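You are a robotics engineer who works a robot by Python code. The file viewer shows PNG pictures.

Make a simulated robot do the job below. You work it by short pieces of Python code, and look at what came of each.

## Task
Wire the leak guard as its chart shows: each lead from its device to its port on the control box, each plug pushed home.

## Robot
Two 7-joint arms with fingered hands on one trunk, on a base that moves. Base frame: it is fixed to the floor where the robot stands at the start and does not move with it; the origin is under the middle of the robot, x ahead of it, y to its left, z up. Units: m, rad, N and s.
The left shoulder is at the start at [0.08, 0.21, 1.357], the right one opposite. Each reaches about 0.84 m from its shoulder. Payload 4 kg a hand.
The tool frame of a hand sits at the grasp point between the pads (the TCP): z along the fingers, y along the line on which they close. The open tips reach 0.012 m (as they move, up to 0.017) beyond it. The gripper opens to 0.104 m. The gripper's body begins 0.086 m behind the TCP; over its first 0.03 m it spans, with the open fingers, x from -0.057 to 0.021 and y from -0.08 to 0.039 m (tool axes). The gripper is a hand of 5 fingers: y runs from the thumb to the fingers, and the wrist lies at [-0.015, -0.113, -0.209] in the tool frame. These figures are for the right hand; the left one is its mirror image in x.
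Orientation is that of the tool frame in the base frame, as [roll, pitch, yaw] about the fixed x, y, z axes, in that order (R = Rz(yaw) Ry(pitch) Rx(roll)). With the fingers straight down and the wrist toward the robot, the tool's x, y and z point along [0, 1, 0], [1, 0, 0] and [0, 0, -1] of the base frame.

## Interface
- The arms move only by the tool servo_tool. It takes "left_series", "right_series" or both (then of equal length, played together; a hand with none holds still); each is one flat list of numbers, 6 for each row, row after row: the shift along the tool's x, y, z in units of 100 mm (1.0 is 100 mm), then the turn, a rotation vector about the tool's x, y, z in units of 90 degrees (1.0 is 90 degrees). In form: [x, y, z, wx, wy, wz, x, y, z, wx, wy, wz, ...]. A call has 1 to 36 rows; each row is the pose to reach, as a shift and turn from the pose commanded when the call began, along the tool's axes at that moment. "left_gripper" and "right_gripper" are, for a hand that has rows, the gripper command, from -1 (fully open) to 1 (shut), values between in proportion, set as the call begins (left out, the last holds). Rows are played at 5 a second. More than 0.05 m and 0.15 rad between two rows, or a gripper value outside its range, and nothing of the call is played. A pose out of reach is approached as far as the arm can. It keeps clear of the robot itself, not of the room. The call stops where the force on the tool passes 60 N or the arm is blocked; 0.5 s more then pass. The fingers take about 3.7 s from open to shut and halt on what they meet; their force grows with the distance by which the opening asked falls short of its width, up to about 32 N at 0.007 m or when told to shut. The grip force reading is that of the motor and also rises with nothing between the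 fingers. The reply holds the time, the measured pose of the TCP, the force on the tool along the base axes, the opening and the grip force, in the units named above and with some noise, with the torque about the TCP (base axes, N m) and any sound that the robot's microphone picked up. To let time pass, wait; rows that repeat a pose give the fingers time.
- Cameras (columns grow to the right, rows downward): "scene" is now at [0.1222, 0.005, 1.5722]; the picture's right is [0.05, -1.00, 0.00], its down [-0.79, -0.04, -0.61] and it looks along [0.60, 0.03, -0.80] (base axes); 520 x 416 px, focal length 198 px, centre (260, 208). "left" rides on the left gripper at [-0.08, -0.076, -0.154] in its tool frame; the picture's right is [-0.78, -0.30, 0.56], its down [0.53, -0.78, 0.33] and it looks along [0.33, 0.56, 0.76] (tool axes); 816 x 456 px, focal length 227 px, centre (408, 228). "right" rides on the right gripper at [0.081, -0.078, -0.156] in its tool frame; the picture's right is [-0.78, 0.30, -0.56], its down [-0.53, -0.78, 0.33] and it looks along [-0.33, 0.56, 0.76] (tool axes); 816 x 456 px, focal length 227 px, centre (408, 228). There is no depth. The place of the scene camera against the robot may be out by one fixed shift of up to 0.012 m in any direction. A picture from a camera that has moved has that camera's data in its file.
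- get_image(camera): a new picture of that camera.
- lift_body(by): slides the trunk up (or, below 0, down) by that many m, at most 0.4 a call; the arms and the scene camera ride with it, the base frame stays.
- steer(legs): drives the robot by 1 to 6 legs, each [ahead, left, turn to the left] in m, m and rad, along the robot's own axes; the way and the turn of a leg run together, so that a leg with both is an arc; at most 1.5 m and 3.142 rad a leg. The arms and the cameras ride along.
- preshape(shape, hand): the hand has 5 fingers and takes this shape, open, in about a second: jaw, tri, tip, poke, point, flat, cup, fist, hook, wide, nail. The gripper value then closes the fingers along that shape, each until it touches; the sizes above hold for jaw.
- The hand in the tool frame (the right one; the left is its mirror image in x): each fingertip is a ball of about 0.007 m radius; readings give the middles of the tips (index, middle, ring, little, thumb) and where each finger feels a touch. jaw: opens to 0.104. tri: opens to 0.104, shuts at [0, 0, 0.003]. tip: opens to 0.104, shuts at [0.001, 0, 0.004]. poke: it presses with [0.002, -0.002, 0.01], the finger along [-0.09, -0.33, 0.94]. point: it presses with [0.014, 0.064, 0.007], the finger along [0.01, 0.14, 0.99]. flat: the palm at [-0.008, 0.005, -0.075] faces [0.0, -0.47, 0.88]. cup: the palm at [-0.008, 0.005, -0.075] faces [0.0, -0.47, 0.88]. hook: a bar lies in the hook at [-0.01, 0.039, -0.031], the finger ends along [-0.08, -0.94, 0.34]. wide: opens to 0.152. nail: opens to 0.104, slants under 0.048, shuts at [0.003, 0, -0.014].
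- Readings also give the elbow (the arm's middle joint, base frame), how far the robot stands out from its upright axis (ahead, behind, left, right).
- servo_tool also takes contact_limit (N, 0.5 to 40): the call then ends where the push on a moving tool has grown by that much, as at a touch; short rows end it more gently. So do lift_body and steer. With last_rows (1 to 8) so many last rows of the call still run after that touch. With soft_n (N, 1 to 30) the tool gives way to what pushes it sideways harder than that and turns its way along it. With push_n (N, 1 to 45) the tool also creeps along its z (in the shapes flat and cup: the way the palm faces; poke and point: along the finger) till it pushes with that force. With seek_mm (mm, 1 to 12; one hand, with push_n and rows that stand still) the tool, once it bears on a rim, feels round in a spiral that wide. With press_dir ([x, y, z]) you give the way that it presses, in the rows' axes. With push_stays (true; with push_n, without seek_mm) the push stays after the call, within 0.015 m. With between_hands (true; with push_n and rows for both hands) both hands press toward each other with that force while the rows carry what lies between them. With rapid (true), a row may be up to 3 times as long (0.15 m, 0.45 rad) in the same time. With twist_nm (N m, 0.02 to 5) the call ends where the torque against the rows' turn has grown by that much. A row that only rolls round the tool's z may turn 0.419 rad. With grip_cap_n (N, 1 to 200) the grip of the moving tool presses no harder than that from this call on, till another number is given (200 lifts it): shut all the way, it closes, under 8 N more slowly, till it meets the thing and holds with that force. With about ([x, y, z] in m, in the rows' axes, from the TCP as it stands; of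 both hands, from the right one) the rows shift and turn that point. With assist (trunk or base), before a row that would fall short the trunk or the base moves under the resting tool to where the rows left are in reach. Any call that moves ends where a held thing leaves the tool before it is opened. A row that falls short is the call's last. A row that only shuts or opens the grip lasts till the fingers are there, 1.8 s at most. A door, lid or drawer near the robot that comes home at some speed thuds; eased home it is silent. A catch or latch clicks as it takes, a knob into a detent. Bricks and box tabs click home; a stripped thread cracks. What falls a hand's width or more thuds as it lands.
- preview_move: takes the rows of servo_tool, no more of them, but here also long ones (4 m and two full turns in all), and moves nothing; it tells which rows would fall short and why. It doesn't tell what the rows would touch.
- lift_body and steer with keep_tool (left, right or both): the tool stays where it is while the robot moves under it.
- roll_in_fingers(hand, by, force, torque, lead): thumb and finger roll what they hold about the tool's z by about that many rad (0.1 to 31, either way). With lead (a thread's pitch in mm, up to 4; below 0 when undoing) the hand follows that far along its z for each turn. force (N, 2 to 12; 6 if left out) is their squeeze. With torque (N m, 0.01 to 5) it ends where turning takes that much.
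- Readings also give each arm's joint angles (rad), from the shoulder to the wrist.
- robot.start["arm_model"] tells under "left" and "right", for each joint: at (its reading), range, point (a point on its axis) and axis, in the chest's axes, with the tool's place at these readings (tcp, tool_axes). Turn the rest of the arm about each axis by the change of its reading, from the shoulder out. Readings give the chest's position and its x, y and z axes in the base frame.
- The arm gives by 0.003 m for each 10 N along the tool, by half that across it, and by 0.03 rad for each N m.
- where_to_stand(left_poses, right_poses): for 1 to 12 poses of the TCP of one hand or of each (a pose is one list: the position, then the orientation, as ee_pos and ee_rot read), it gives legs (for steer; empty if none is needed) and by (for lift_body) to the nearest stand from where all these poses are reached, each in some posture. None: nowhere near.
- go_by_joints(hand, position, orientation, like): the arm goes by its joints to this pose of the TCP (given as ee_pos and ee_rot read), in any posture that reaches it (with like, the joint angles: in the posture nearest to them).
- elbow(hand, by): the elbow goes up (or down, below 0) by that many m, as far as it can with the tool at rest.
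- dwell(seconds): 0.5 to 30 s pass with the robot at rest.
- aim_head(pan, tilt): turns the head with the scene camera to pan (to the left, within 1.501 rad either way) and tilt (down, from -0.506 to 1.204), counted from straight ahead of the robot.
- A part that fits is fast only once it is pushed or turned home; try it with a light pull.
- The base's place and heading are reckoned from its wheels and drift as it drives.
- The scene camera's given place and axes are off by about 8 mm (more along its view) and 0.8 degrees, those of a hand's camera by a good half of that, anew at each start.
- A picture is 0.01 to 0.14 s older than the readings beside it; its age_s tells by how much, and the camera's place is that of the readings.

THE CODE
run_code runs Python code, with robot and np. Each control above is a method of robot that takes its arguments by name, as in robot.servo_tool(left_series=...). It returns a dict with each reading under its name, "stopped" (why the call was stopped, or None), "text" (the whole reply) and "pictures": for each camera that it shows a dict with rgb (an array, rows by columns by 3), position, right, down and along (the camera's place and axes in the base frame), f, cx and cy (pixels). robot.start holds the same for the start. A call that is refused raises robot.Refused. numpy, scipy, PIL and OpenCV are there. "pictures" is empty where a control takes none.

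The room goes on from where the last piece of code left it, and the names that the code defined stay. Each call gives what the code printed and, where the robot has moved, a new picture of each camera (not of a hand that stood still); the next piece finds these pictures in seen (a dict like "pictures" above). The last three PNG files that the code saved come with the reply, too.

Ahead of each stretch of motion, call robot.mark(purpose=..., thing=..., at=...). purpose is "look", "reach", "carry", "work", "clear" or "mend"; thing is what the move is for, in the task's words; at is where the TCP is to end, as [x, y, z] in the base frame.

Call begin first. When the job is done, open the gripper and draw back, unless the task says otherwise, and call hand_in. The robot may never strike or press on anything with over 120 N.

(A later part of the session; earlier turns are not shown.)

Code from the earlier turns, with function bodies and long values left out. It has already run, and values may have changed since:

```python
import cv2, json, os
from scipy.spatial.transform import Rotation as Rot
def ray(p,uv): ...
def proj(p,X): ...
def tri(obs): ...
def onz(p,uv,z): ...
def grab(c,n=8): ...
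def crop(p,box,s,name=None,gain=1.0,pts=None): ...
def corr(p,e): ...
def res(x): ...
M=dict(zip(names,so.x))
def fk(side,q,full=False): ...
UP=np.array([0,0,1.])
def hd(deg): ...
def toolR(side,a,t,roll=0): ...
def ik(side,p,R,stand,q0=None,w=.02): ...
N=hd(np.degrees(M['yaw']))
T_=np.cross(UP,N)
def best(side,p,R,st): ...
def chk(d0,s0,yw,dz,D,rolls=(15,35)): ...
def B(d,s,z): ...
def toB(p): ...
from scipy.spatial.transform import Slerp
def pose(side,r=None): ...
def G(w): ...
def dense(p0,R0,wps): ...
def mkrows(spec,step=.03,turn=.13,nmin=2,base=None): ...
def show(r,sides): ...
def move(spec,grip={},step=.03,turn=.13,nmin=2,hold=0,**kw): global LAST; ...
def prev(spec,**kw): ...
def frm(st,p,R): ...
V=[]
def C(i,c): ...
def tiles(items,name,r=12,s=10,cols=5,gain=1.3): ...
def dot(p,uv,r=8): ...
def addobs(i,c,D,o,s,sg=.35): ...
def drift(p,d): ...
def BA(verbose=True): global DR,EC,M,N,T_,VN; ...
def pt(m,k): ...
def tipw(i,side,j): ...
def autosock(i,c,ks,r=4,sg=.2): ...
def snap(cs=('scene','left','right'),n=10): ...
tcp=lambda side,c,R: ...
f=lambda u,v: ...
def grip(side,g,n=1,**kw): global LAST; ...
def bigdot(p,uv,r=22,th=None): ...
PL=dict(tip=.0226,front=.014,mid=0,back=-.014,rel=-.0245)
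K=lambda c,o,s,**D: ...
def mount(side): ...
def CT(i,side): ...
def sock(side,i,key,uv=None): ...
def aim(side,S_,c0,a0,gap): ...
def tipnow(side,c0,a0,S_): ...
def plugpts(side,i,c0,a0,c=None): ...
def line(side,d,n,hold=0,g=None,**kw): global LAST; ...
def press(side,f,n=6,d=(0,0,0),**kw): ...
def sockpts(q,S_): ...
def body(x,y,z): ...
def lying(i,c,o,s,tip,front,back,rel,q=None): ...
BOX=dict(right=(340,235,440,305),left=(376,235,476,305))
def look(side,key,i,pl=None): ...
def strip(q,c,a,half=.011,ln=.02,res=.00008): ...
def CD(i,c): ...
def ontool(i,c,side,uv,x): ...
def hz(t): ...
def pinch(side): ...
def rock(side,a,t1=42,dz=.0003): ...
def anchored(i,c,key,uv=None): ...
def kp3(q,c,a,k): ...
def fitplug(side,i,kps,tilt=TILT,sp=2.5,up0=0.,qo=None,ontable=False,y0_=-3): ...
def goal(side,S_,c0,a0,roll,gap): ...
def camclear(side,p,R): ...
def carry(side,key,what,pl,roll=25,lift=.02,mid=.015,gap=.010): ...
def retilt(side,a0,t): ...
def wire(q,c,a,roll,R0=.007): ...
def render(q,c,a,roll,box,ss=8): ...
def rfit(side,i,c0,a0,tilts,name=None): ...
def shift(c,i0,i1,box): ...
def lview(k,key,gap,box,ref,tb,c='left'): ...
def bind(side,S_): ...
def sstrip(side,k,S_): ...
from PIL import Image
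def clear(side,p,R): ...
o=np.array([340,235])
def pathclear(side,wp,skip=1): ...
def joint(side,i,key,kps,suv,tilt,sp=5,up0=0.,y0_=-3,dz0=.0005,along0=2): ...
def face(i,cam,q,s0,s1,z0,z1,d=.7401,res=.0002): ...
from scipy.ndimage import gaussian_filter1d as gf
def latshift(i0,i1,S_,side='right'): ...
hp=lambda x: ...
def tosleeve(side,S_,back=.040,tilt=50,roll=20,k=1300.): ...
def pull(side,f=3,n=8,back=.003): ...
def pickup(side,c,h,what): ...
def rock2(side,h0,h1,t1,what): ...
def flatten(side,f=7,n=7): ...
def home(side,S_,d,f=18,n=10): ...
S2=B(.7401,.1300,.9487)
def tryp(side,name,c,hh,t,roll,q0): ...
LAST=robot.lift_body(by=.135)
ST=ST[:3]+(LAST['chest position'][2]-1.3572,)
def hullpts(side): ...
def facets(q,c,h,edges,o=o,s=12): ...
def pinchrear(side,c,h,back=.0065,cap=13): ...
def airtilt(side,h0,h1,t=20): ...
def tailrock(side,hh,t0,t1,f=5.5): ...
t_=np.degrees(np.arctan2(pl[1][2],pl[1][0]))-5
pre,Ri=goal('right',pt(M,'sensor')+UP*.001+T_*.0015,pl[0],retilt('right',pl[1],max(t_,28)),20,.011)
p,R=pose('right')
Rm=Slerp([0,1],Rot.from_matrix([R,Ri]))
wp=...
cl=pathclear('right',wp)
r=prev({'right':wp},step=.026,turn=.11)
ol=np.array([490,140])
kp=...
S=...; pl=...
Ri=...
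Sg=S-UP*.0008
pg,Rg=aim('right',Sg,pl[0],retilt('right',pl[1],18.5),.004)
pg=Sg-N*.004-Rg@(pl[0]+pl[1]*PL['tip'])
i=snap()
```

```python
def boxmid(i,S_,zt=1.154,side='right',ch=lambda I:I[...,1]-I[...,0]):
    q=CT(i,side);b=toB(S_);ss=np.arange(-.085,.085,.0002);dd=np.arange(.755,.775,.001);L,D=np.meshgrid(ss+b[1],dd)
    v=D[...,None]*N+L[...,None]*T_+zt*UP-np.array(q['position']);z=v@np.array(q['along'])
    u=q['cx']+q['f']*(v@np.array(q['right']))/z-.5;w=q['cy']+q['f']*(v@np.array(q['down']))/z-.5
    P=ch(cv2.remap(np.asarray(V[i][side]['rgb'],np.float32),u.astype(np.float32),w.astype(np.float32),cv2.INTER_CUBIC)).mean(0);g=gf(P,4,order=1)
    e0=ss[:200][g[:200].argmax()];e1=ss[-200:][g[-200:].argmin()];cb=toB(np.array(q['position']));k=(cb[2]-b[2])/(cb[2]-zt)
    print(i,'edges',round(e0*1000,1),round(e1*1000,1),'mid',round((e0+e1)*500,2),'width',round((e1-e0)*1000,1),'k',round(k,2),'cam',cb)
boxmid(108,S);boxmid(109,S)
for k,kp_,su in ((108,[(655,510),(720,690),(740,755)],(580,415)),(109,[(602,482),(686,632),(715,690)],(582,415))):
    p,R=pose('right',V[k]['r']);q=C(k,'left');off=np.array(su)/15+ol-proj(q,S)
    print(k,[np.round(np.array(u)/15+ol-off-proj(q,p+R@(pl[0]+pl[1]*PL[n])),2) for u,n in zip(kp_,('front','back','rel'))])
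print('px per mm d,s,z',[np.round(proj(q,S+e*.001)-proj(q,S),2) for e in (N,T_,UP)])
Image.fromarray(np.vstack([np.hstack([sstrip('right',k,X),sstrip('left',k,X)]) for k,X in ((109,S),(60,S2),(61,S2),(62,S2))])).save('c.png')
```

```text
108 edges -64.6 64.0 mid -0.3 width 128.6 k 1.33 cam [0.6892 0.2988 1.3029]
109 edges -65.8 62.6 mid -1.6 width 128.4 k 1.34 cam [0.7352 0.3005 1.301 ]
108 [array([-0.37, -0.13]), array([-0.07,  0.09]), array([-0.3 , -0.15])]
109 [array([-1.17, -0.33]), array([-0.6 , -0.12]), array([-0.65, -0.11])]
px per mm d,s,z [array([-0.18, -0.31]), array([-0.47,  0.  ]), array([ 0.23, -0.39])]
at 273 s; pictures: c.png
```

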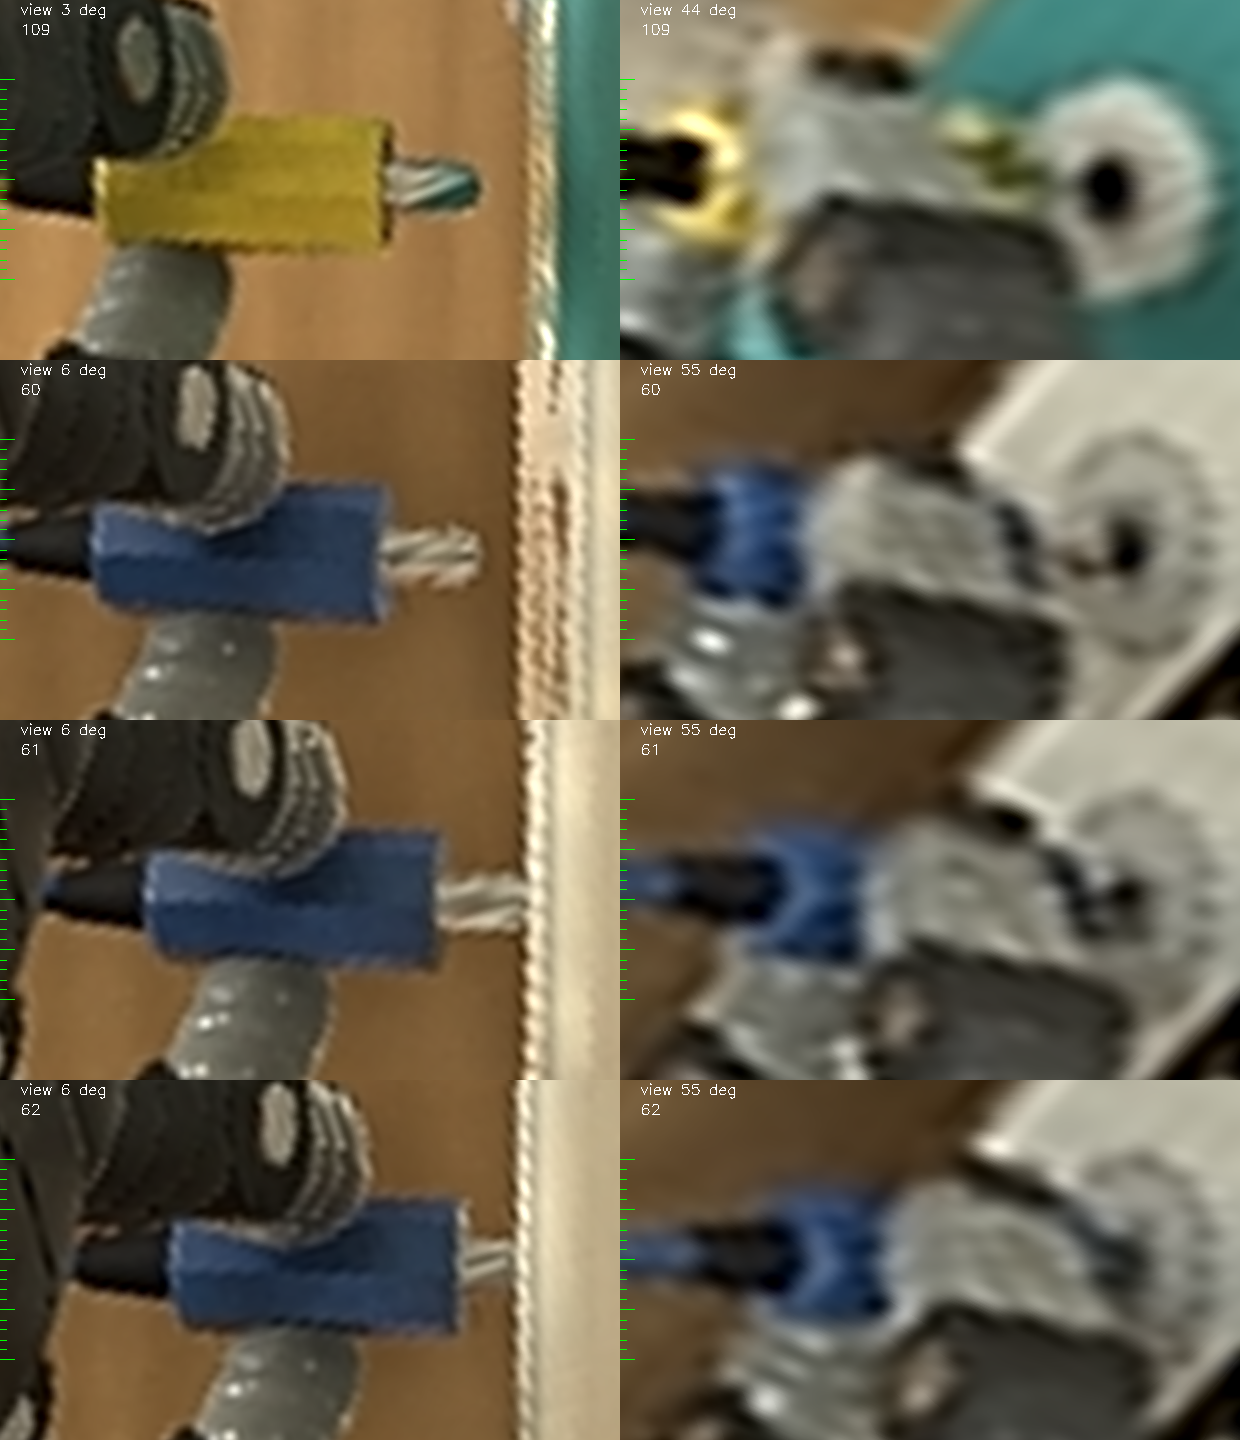

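```python
WHAT='yellow plug into the sensor'
S=B(.7398,.2900,1.1048)
robot.mark(purpose='work',thing=WHAT,at=(pose('right')[0]+N*.013).tolist())
line('right',N*.002+UP*.0014-T_*.001,2);tipnow('right',*pl,S)
press('right',4,9);tipnow('right',*pl,S);bind('right',S);print(LAST['right_fingertips']);i=snap();look('right','sensor',i,pl);boxmid(i,S)
Image.fromarray(np.hstack([sstrip('right',i,S),sstrip('left',i,S)])).save('c.png')
```

```text
t 273.3 stopped: None
  right [0.755  0.0974 1.1092] B [0.7048 0.2877 1.1092] F(B) [ 0.4 -0.3 -0.6] w 0.0062 g 12.4 q [-0.407, 0.838, -0.236, 1.077, -0.241, -1.871, 2.278]
  > right_touch: [[-0.0005, 0.0063, 0.0049], -, -, -, [-0.0004, -0.0053, 0.0037]]
  > right joints allow a turn about the tool's z of: [1.047, -5.236]
  moment [-0.0316  0.002   0.    ]
tip - socket (d,s,z) mm [-2.2  0.1  1.7] dir [ 0.9994 -0.0083  0.0333]
t 275.3 stopped: None
  right [0.7606 0.0967 1.1087] B [0.7104 0.2884 1.1087] F(B) [-2.9 -0.3 -0.5] w 0.0061 g 13.0 q [-0.403, 0.855, -0.232, 1.044, -0.237, -1.855, 2.272]
  > left_mean force: [0.07, -0.1, -0.2]
  > right_mean force: [-1.34, 0.34, -0.64]
  > right_touch: [[0.0003, 0.0069, 0.0052], -, -, -, [0.0005, -0.0062, 0.0039]]
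  > right joints allow a turn about the tool's z of: [1.047, -5.236]
  moment [-0.0103  0.0387 -0.01  ]
tip - socket (d,s,z) mm [3.4 0.8 1.2] dir [ 0.9995 -0.0103  0.0314]
  moment about socket [-0.008  0.013 -0.007]
[[0.0009, 0.0115, 0.0046], [-0.0087, -0.0028, -0.0588], [-0.0252, -0.0053, -0.0644], [-0.0371, -0.0054, -0.0709], [0.0, -0.0106, 0.0034]]
view 110
other box (490, 140, 560, 210)
110 edges -62.6 66.2 mid 1.8 width 128.8 k 1.33 cam [0.7428 0.3012 1.3032]
at 275 s; pictures: scene, right, a.png, b.png, c.png
```

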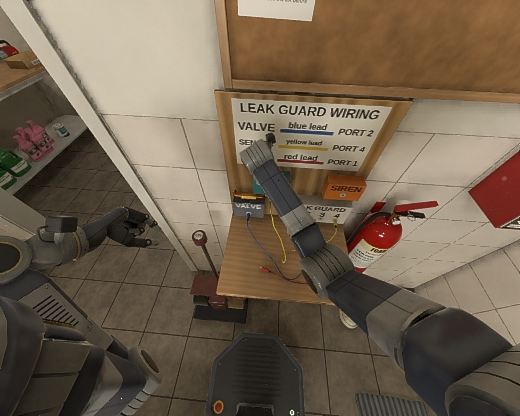

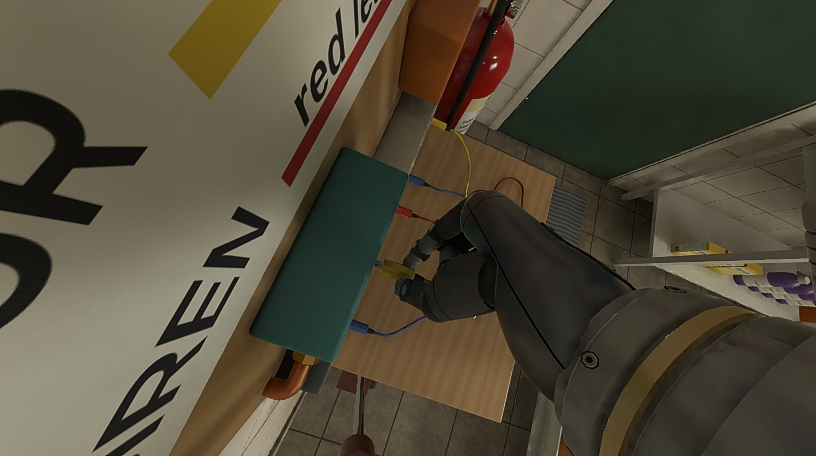

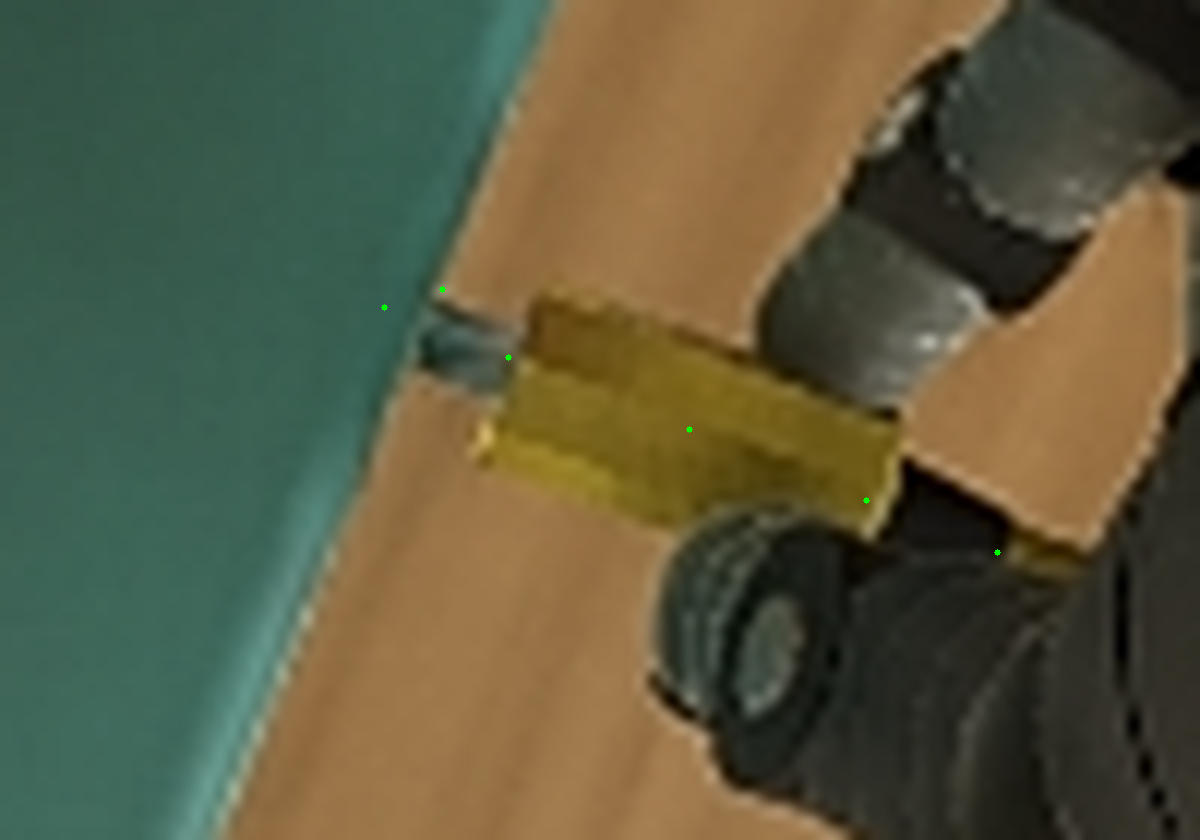

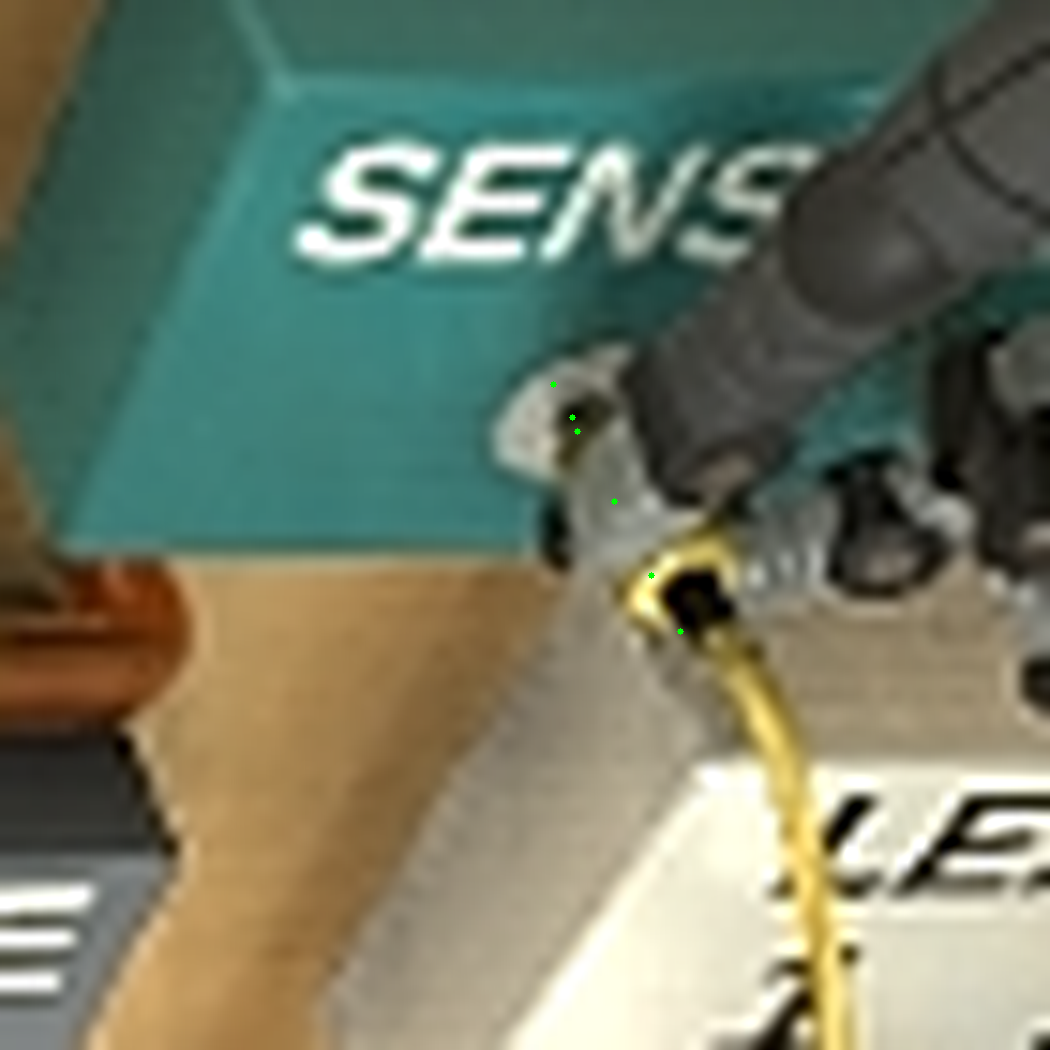

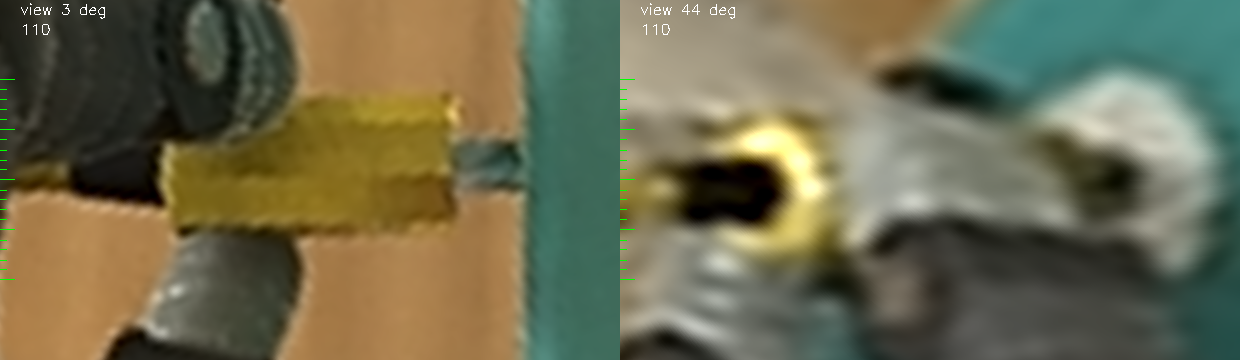

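```python
press('right',7.5,6,d=T_*.0014+UP*.0004);tipnow('right',*pl,S);bind('right',S);print(LAST['right_fingertips']);i=snap();boxmid(i,S)
crop(V[i]['right'],BOX['right'],12,'a.png',1.8)
Image.fromarray(np.hstack([sstrip('right',i,S),sstrip('left',i,S)])).save('c.png')
Rs=toolR('right',N,50,20);ps=tcp('right',S-N*.0405-UP*.004,Rs);prev({'right':[(ps,Rs),(ps+N*.02,Rs)]})
```

```text
t 276.8 stopped: None
  right [0.7624 0.0968 1.1093] B [0.7121 0.289  1.1093] F(B) [-6.  -0.  -0.1] w 0.0061 g 13.2 q [-0.407, 0.867, -0.23, 1.023, -0.236, -1.848, 2.276]
  > left_mean force: [0.15, -0.01, 0.09]
  > right_mean force: [-5.35, 0.23, -0.97]
  > right_touch: [[-0.0001, 0.0073, 0.0056], -, -, -, [0.0001, -0.006, 0.0039]]
  > right joints allow a turn about the tool's z of: [1.047, -5.236]
  moment [-0.0031  0.0509 -0.04  ]
tip - socket (d,s,z) mm [5.1 1.4 1.6] dir [ 0.9996 -0.0088  0.0267]
  moment about socket [-0.003  0.021 -0.045]
[[0.0009, 0.0115, 0.0046], [-0.0087, -0.0028, -0.0588], [-0.0252, -0.0053, -0.0644], [-0.0371, -0.0054, -0.0709], [0.0, -0.0106, 0.0034]]
view 111
111 edges -63.8 65.6 mid 0.9 width 129.4 k 1.33 cam [0.7454 0.3013 1.3036]
8 rows: every row is in reach
right fingertips at the last pose, as now bent (base frame): [[0.77, 0.083, 1.097], [0.718, 0.099, 1.133], [0.704, 0.107, 1.125], [0.693, 0.112, 1.12], [0.774, 0.104, 1.105]]
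at 277 s; pictures: scene, a.png, c.png
```

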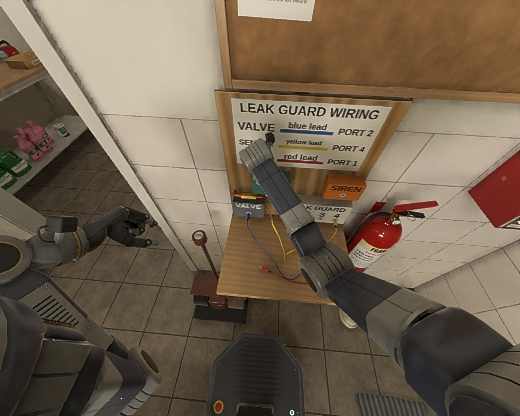

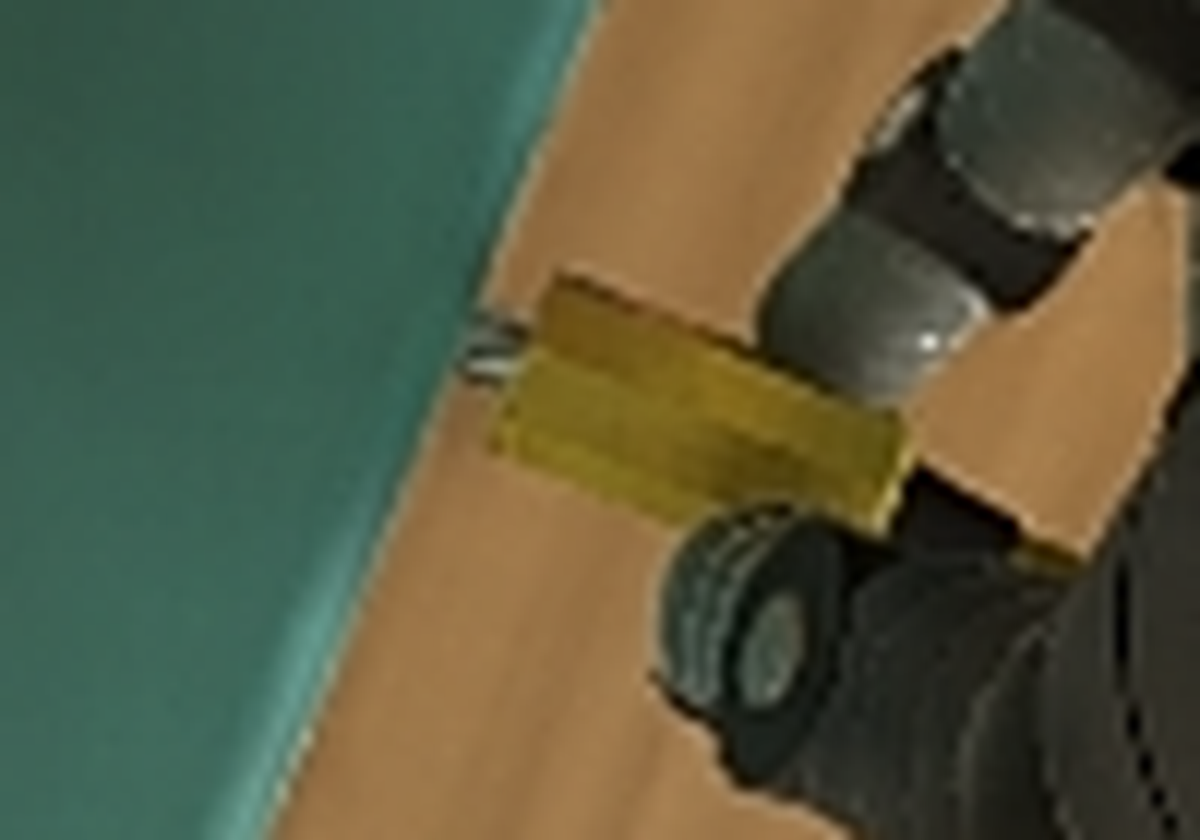

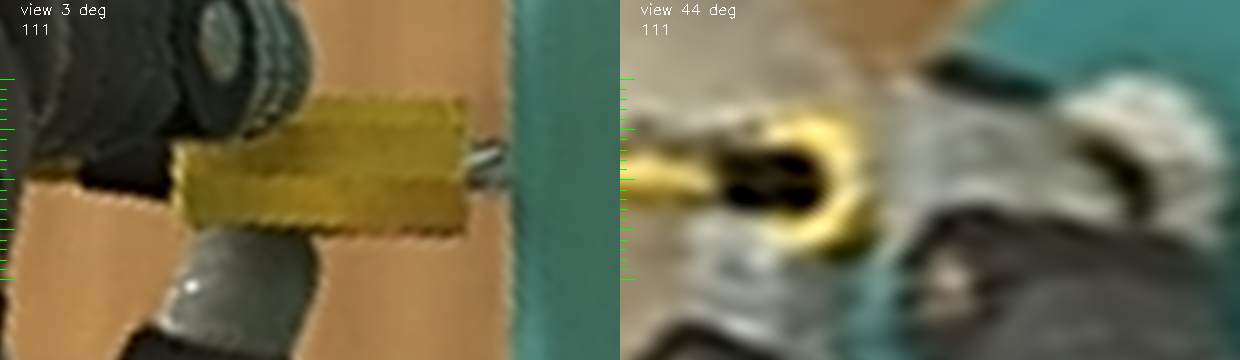

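```python
press('right',11.5,6,d=T_*.0008+UP*.0006);tipnow('right',*pl,S);bind('right',S);print(LAST['right_fingertips']);i=snap();boxmid(i,S)
crop(V[i]['right'],BOX['right'],12,'a.png',1.8)
Image.fromarray(np.hstack([sstrip('right',i,S),sstrip('left',i,S)])).save('c.png')
```

```text
t 278.4 stopped: None
  right [0.7652 0.0969 1.1088] B [0.7148 0.2898 1.1088] F(B) [-10.   -1.   -0.6] w 0.0064 g 13.4 q [-0.408, 0.88, -0.227, 1.0, -0.234, -1.841, 2.274]
  > left_mean force: [0.06, 0.37, 0.03]
  > right_mean force: [-8.99, 1.41, -0.59]
  > right_touch: [[-0.0005, 0.0083, 0.0051], -, -, -, [0.0001, -0.0056, 0.0047]]
  > right joints allow a turn about the tool's z of: [1.047, -5.236]
  moment [-0.0276  0.0651 -0.02  ]
tip - socket (d,s,z) mm [7.8 2.2 1.1] dir [ 0.9996 -0.0086  0.0263]
  moment about socket [-0.024  0.01   0.003]
[[0.0014, 0.012, 0.0034], [-0.0087, -0.0028, -0.0588], [-0.0252, -0.0053, -0.0644], [-0.0371, -0.0054, -0.0709], [0.0, -0.0106, 0.0034]]
view 112
112 edges -63.4 65.4 mid 1.0 width 128.8 k 1.33 cam [0.7481 0.3027 1.3031]
at 278 s; pictures: scene, a.png, c.png
```

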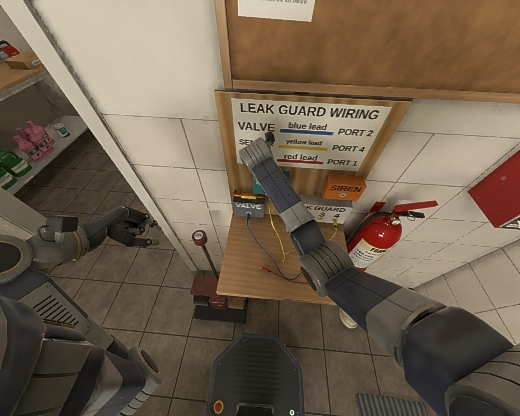

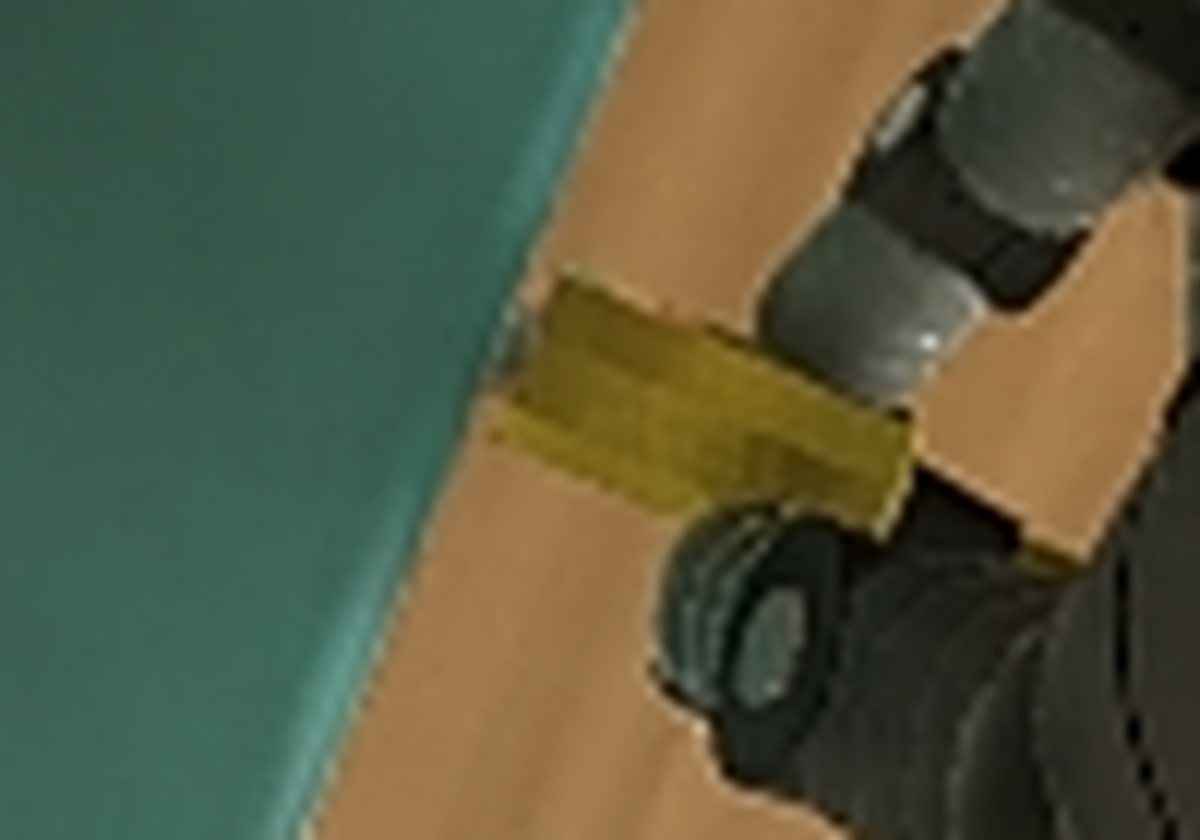

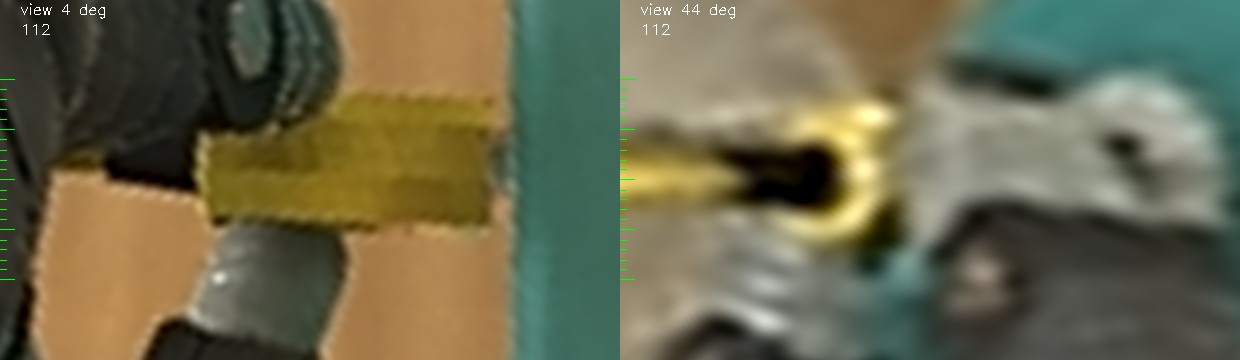

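```python
i=home('right',S,-T_*.0005+UP*.0004,f=14.5,n=7)
crop(V[i]['right'],BOX['right'],12,'a.png',1.8);Image.fromarray(np.vstack([sstrip('left',k,S) for k in (i-1,i)])).save('b.png')
```

```text
t 280.0 stopped: None
  right [0.7692 0.0939 1.1099] B [0.7194 0.2879 1.1099] F(B) [-12.1  -2.6  -1.6] w 0.0063 g 13.2 q [-0.405, 0.895, -0.225, 0.97, -0.232, -1.829, 2.271]
  > left_mean force: [-0.03, 0.2, 0.22]
  > right_mean force: [-9.27, 1.45, -0.41]
  > right_touch: [[0.0002, 0.0077, 0.0057], -, -, -, [-0.0012, -0.0059, 0.005]]
  > right joints allow a turn about the tool's z of: [1.047, -5.061]
  > heard: snap
  moment [-0.0077  0.029  -0.02  ]
[[0.0014, 0.012, 0.0034], [-0.0087, -0.0028, -0.0588], [-0.0252, -0.0053, -0.0644], [-0.0371, -0.0054, -0.0709], [-0.0001, -0.0111, 0.0032]]
pinch - socket [-19.2   0.6   2.5]
  moment about socket [ 0.009 -0.065  0.008]
view 113
t 281.8 stopped: None
  right [0.7653 0.0951 1.1102] B [0.7154 0.2881 1.1102] F(B) [ 4.3  0.  -1.1] w 0.0068 g 13.2 q [-0.408, 0.864, -0.229, 1.033, -0.243, -1.847, 2.274]
  > left_mean force: [-0.08, 0.04, -0.15]
  > right_mean force: [3.78, -1.44, -1.97]
  > right_touch: [[0.0007, 0.0052, 0.0048], -, -, -, [0.0024, -0.0074, 0.0045]]
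  > right joints allow a turn about the tool's z of: [1.047, -5.236]
  moment [ 0.0464 -0.0187  0.    ]
pinch - socket [-23.3   0.8   2.9]
view 114
at 282 s; pictures: scene, c.png, a.png, b.png
```

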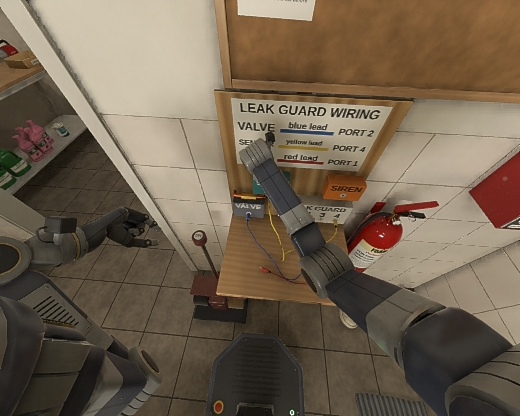

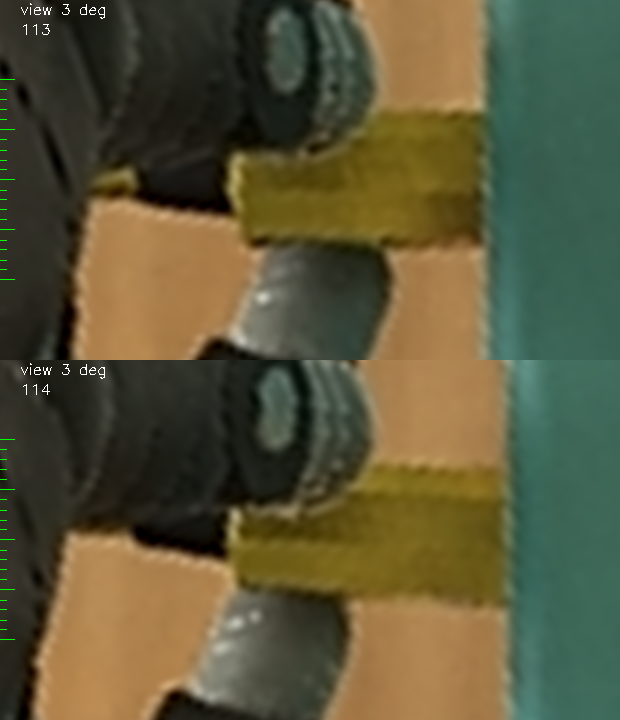

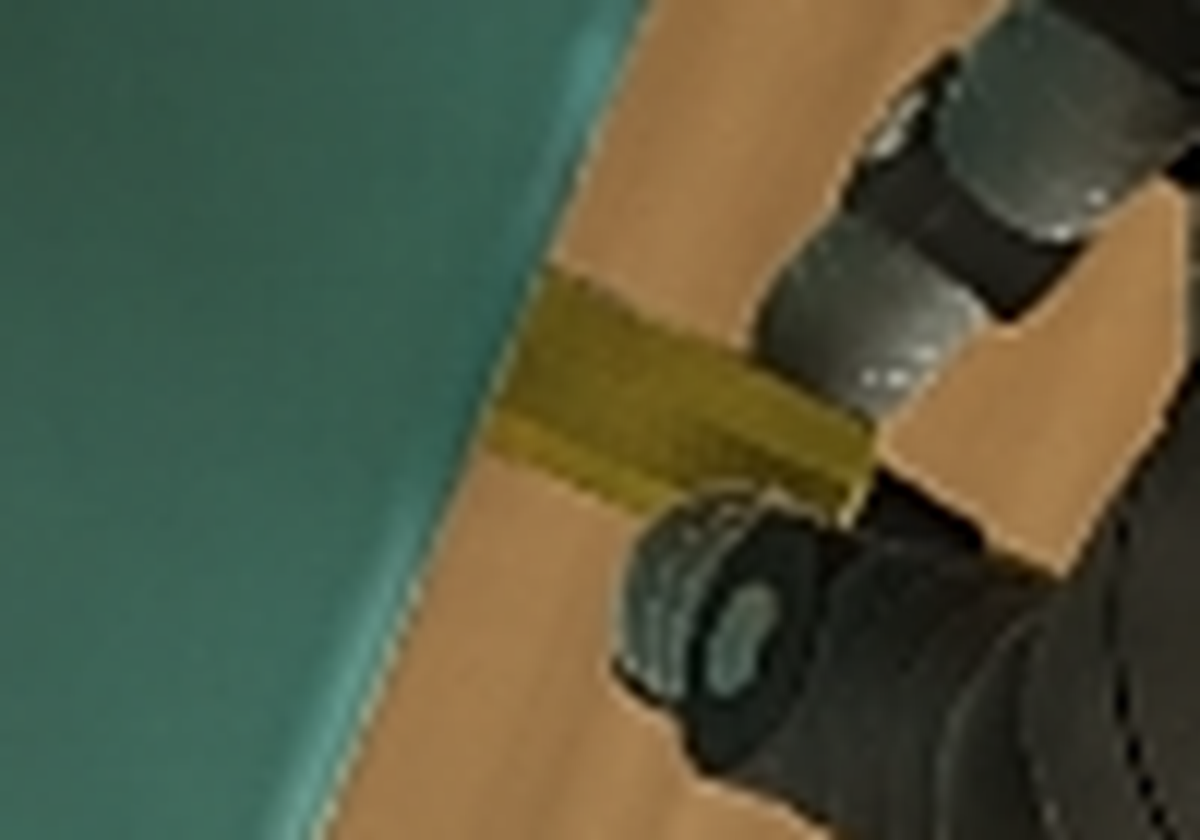

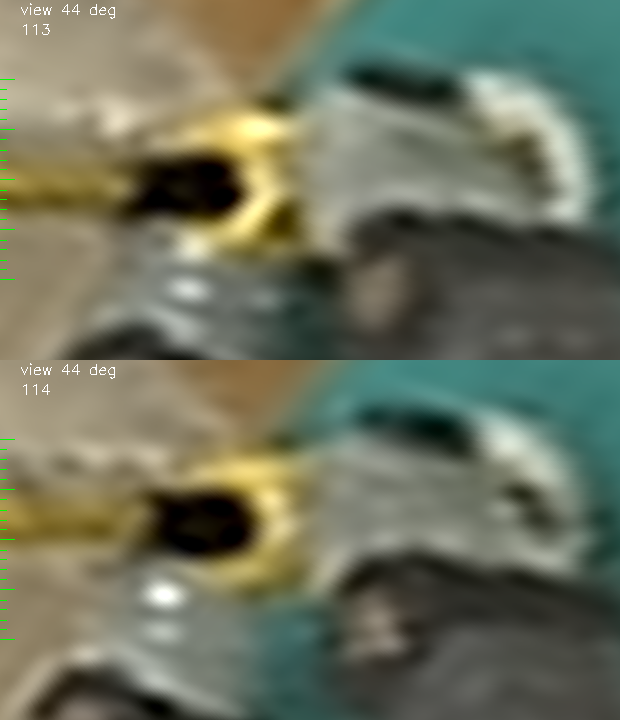

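```python
cr,hr=lying(108,'left',np.array([440,120]),4,(281,731),(297,737),(349,750),(364,754))
p,R=pose('right');Rh=toolR('right',hd(hr),0);g=cr-hd(hr)*.008-np.cross(-UP,hd(hr))*.006;g[2]=.912;ph=tcp('right',g,Rh)
Rm=Slerp([0,1],Rot.from_matrix([R,Rh]))
wp=[(p+UP*.018-N*.02,Rm(.02).as_matrix()),(B(.59,.30,1.10),Rm(.35).as_matrix()),(B(.52,.29,1.0),Rm(.8).as_matrix()),(ph,Rh)]
cl=pathclear('right',wp);r=prev({'right':wp})
if cl>3 and r['text'].startswith('every row'):
    robot.mark(purpose='clear',thing='yellow plug in the sensor',at=wp[0][0].tolist())
    line('right',N*.002-UP*.001,1,g=G(.021))
    robot.mark(purpose='reach',thing='red lead, its free plug',at=ph.tolist())
    move({'right':wp});i=snap()
    crop(V[i]['right'],BOX['right'],12,'a.png',1.7,pts=[proj(CT(i,'right'),cr)])
    crop(V[i]['left'],(440,120,700,360),4,'b.png',1.4);Image.fromarray(np.vstack([sstrip('left',i,S),sstrip('right',i,S)])).save('c.png')
```

```text
left centre [0.5237 0.2843 0.8883] heading 56.6 scale 0.978
path clearance mm {'control': (87, 18), 'valve': (95, 18), 'sensor': (18, 17), 'siren': (136, 15), 'board': (23, 20)}
17 rows: every row is in reach
right fingertips at the last pose, as now bent (base frame): [[0.579, 0.134, 0.912], [0.562, 0.134, 0.975], [0.551, 0.121, 0.981], [0.545, 0.111, 0.987], [0.561, 0.148, 0.913]]
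t 282.5 stopped: None
  right [0.7648 0.0954 1.1091] B [0.7148 0.2882 1.1091] F(B) [-1.4  0.2 -0.2] w 0.0123 g 0.1 q [-0.408, 0.869, -0.227, 1.019, -0.241, -1.841, 2.274]
  > right joints allow a turn about the tool's z of: [1.047, -5.236]
  moment [ 0.0071  0.0122 -0.03  ]
t 286.4 stopped: None
  right [0.5725 0.1378 0.914 ] B [0.5181 0.2799 0.914 ] F(B) [-0.1  0.6  0.8] w 0.0202 g 0.0 q [-0.262, 0.063, -0.623, 1.429, -0.593, -1.297, 1.349]
  > right joints allow a turn about the tool's z of: [1.92, -4.189]
  err right [ 1.4  1.5 -1.5] [-0.12  0.12 -0.19]
view 115
at 286 s; pictures: scene, right, a.png, b.png, c.png
```

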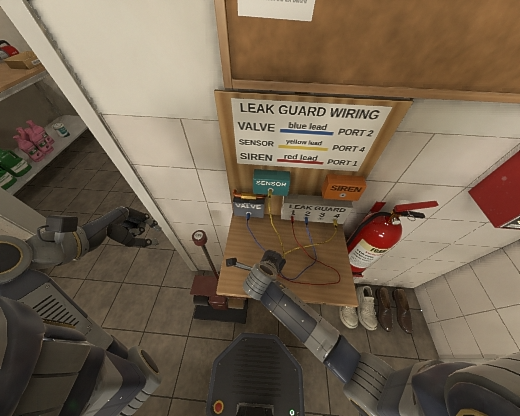

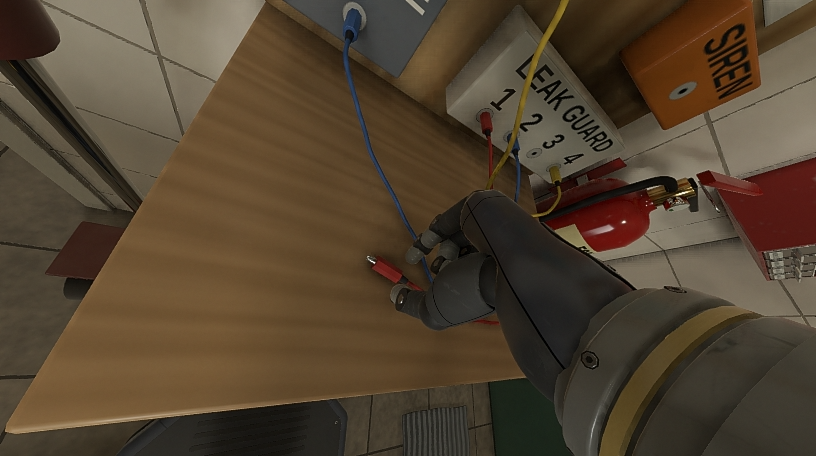

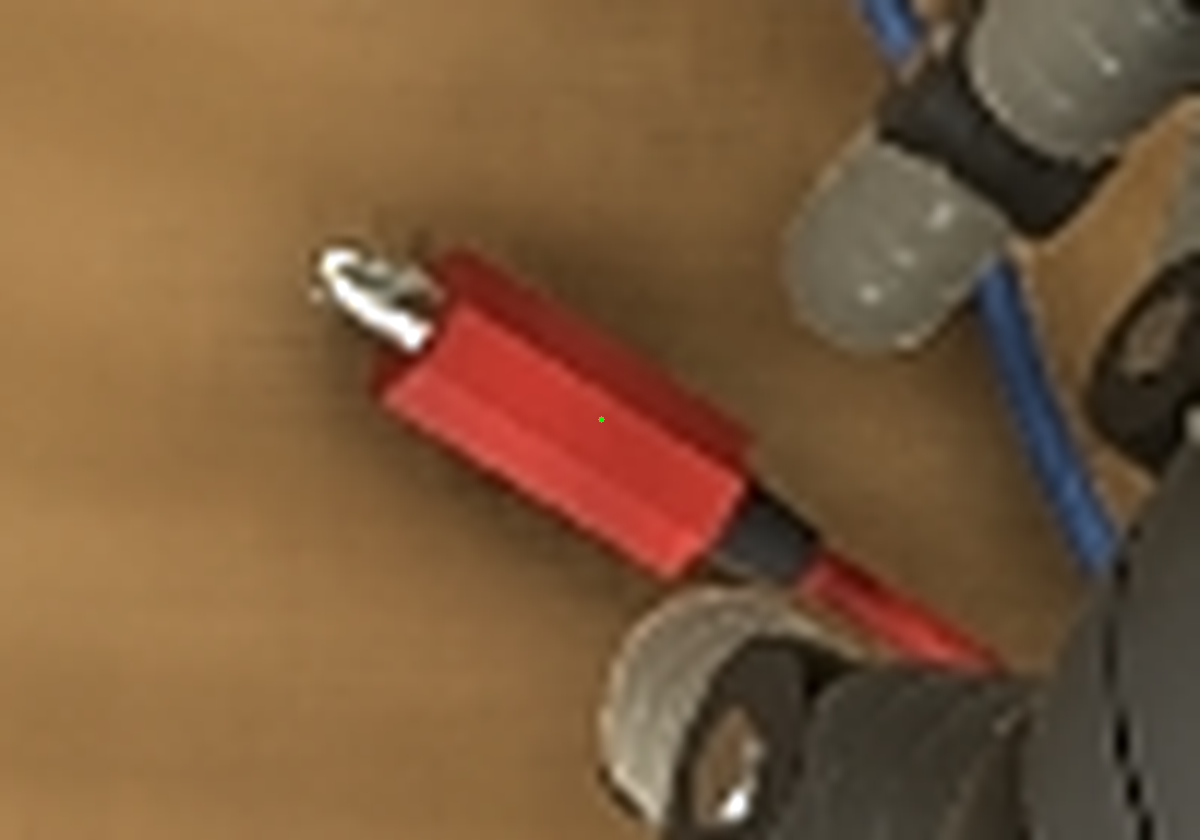

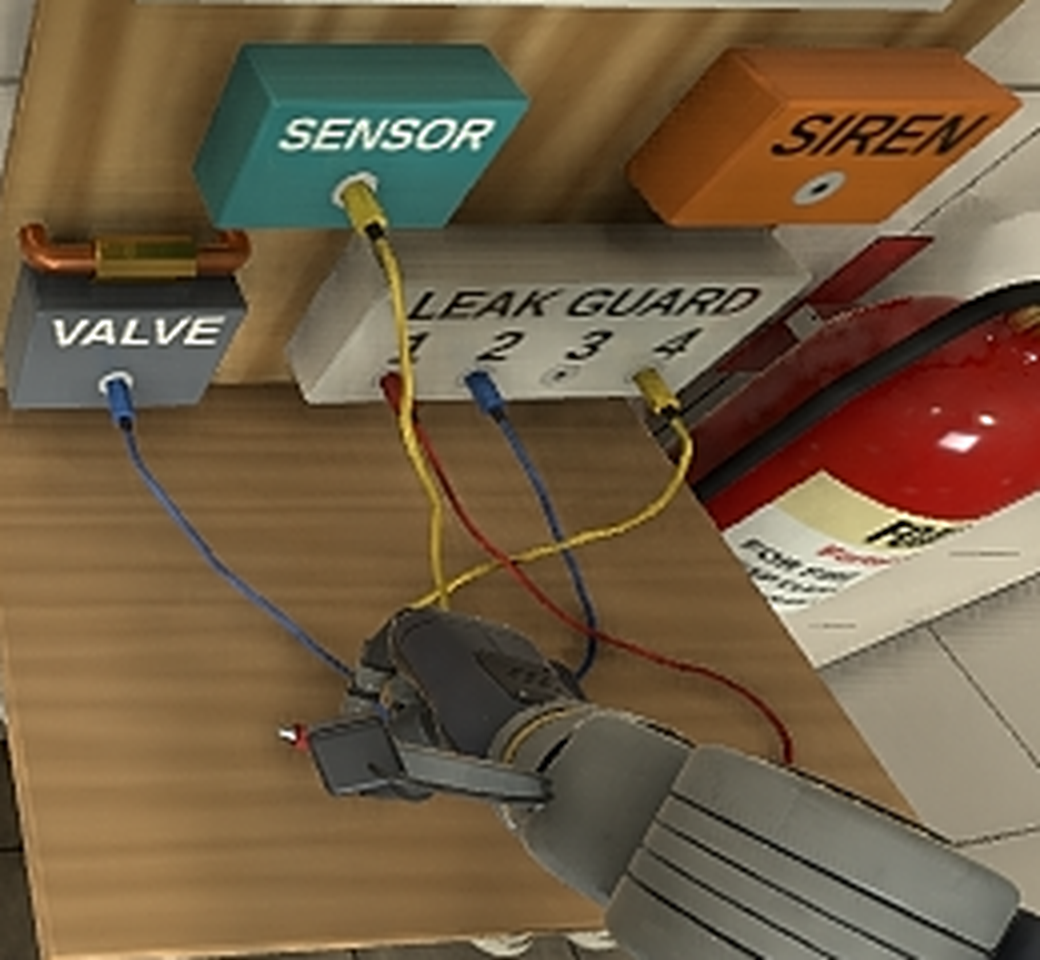

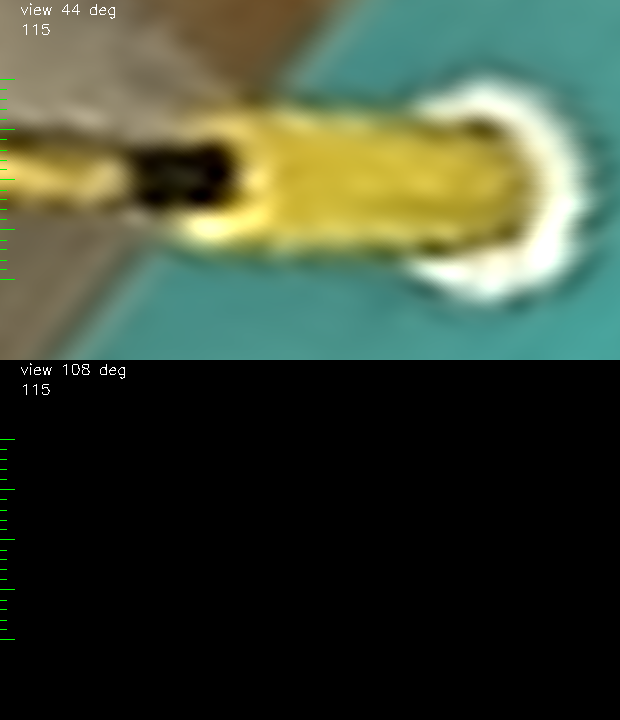

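```python
q=CT(115,'right');c,h=lying(115,'right',o,12,(320,258),(425,322),(700,505),(812,570),q)
ok=pinchrear('right',c,h,back=.006);i=snap();crop(V[i]['right'],BOX['right'],12,'a.png',1.8,pts=[proj(CT(i,'right'),pinch('right'))])
if ok:
    robot.mark(purpose='carry',thing='red lead, plug to the siren',at=(pt(M,'siren')-N*.04).tolist())
    airtilt('right',h,h-8);i=snap();crop(V[i]['right'],BOX['right'],12,'b.png',1.8,pts=[proj(CT(i,'right'),pinch('right'))])
```

```text
right centre [0.5235 0.2873 0.8883] heading 54.5 scale 0.998
t 287.7 stopped: None
  right [0.5768 0.1379 0.8922] B [0.5222 0.2811 0.8922] F(B) [ 0.5 -0.6 -0.7] w 0.0202 g 0.0 q [-0.276, 0.093, -0.627, 1.326, -0.597, -1.253, 1.442]
  > right joints allow a turn about the tool's z of: [1.92, -4.014]
  err right [-0.7  0.2  1.2] [ 0.05 -0.22  0.15]
t 289.5 stopped: None
  right [0.5769 0.1378 0.892 ] B [0.5223 0.2811 0.892 ] F(B) [0.7 0.6 3.4] w 0.0095 g 5.0 q [-0.276, 0.089, -0.627, 1.328, -0.6, -1.248, 1.443]
  > left_mean force: [-0.12, 0.2, 0.08]
  > right_mean force: [1.06, 0.01, 3.13]
  > right_touch: [[0.0022, 0.0095, 0.0079], -, -, -, [0.0005, -0.0072, 0.0039]]
  > right joints allow a turn about the tool's z of: [1.92, -4.014]
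[[0.0012, 0.012, 0.0041], [-0.009, -0.0024, -0.0554], [-0.025, -0.006, -0.0635], [-0.0357, -0.0069, -0.0693], [0.0002, -0.0122, 0.0027]]
t 290.3 stopped: None
  right [0.5766 0.1378 0.8919] B [0.522  0.281  0.8919] F(B) [-0.1  0.4  3.6] w 0.0085 g 12.7 q [-0.276, 0.089, -0.627, 1.328, -0.6, -1.25, 1.443]
  > left_mean force: [0.2, 0.02, 0.28]
  > right_mean force: [0.75, 0.08, 3.51]
  > right_touch: [[0.0011, 0.0071, 0.0057], -, -, -, [0.0006, -0.0059, 0.004]]
  > right joints allow a turn about the tool's z of: [1.92, -4.014]
[[0.0012, 0.012, 0.0041], [-0.008, -0.0019, -0.0577], [-0.0248, -0.0047, -0.0649], [-0.0372, -0.0063, -0.07], [0.0003, -0.0113, 0.0032]]
view 116
t 293.0 stopped: None
  right [0.5753 0.1362 0.8941] B [0.5212 0.2791 0.8941] F(B) [-0.8 -0.1  0.1] w 0.0084 g 12.7 q [-0.192, -0.108, -0.538, 1.438, -0.71, -0.934, 1.665]
  > right_touch: [[0.0009, 0.0069, 0.0054], -, -, -, [0.0003, -0.0062, 0.0039]]
  > right joints allow a turn about the tool's z of: [1.92, -0.698]
  err right [-0.4 -0.6 -2.1] [-0.09  0.5   0.18]
[[0.0012, 0.012, 0.0041], [-0.0079, -0.0024, -0.0591], [-0.0248, -0.0047, -0.0649], [-0.0372, -0.0063, -0.07], [0.0003, -0.0113, 0.0032]]
view 117
at 293 s; pictures: scene, right, a.png, b.png
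```

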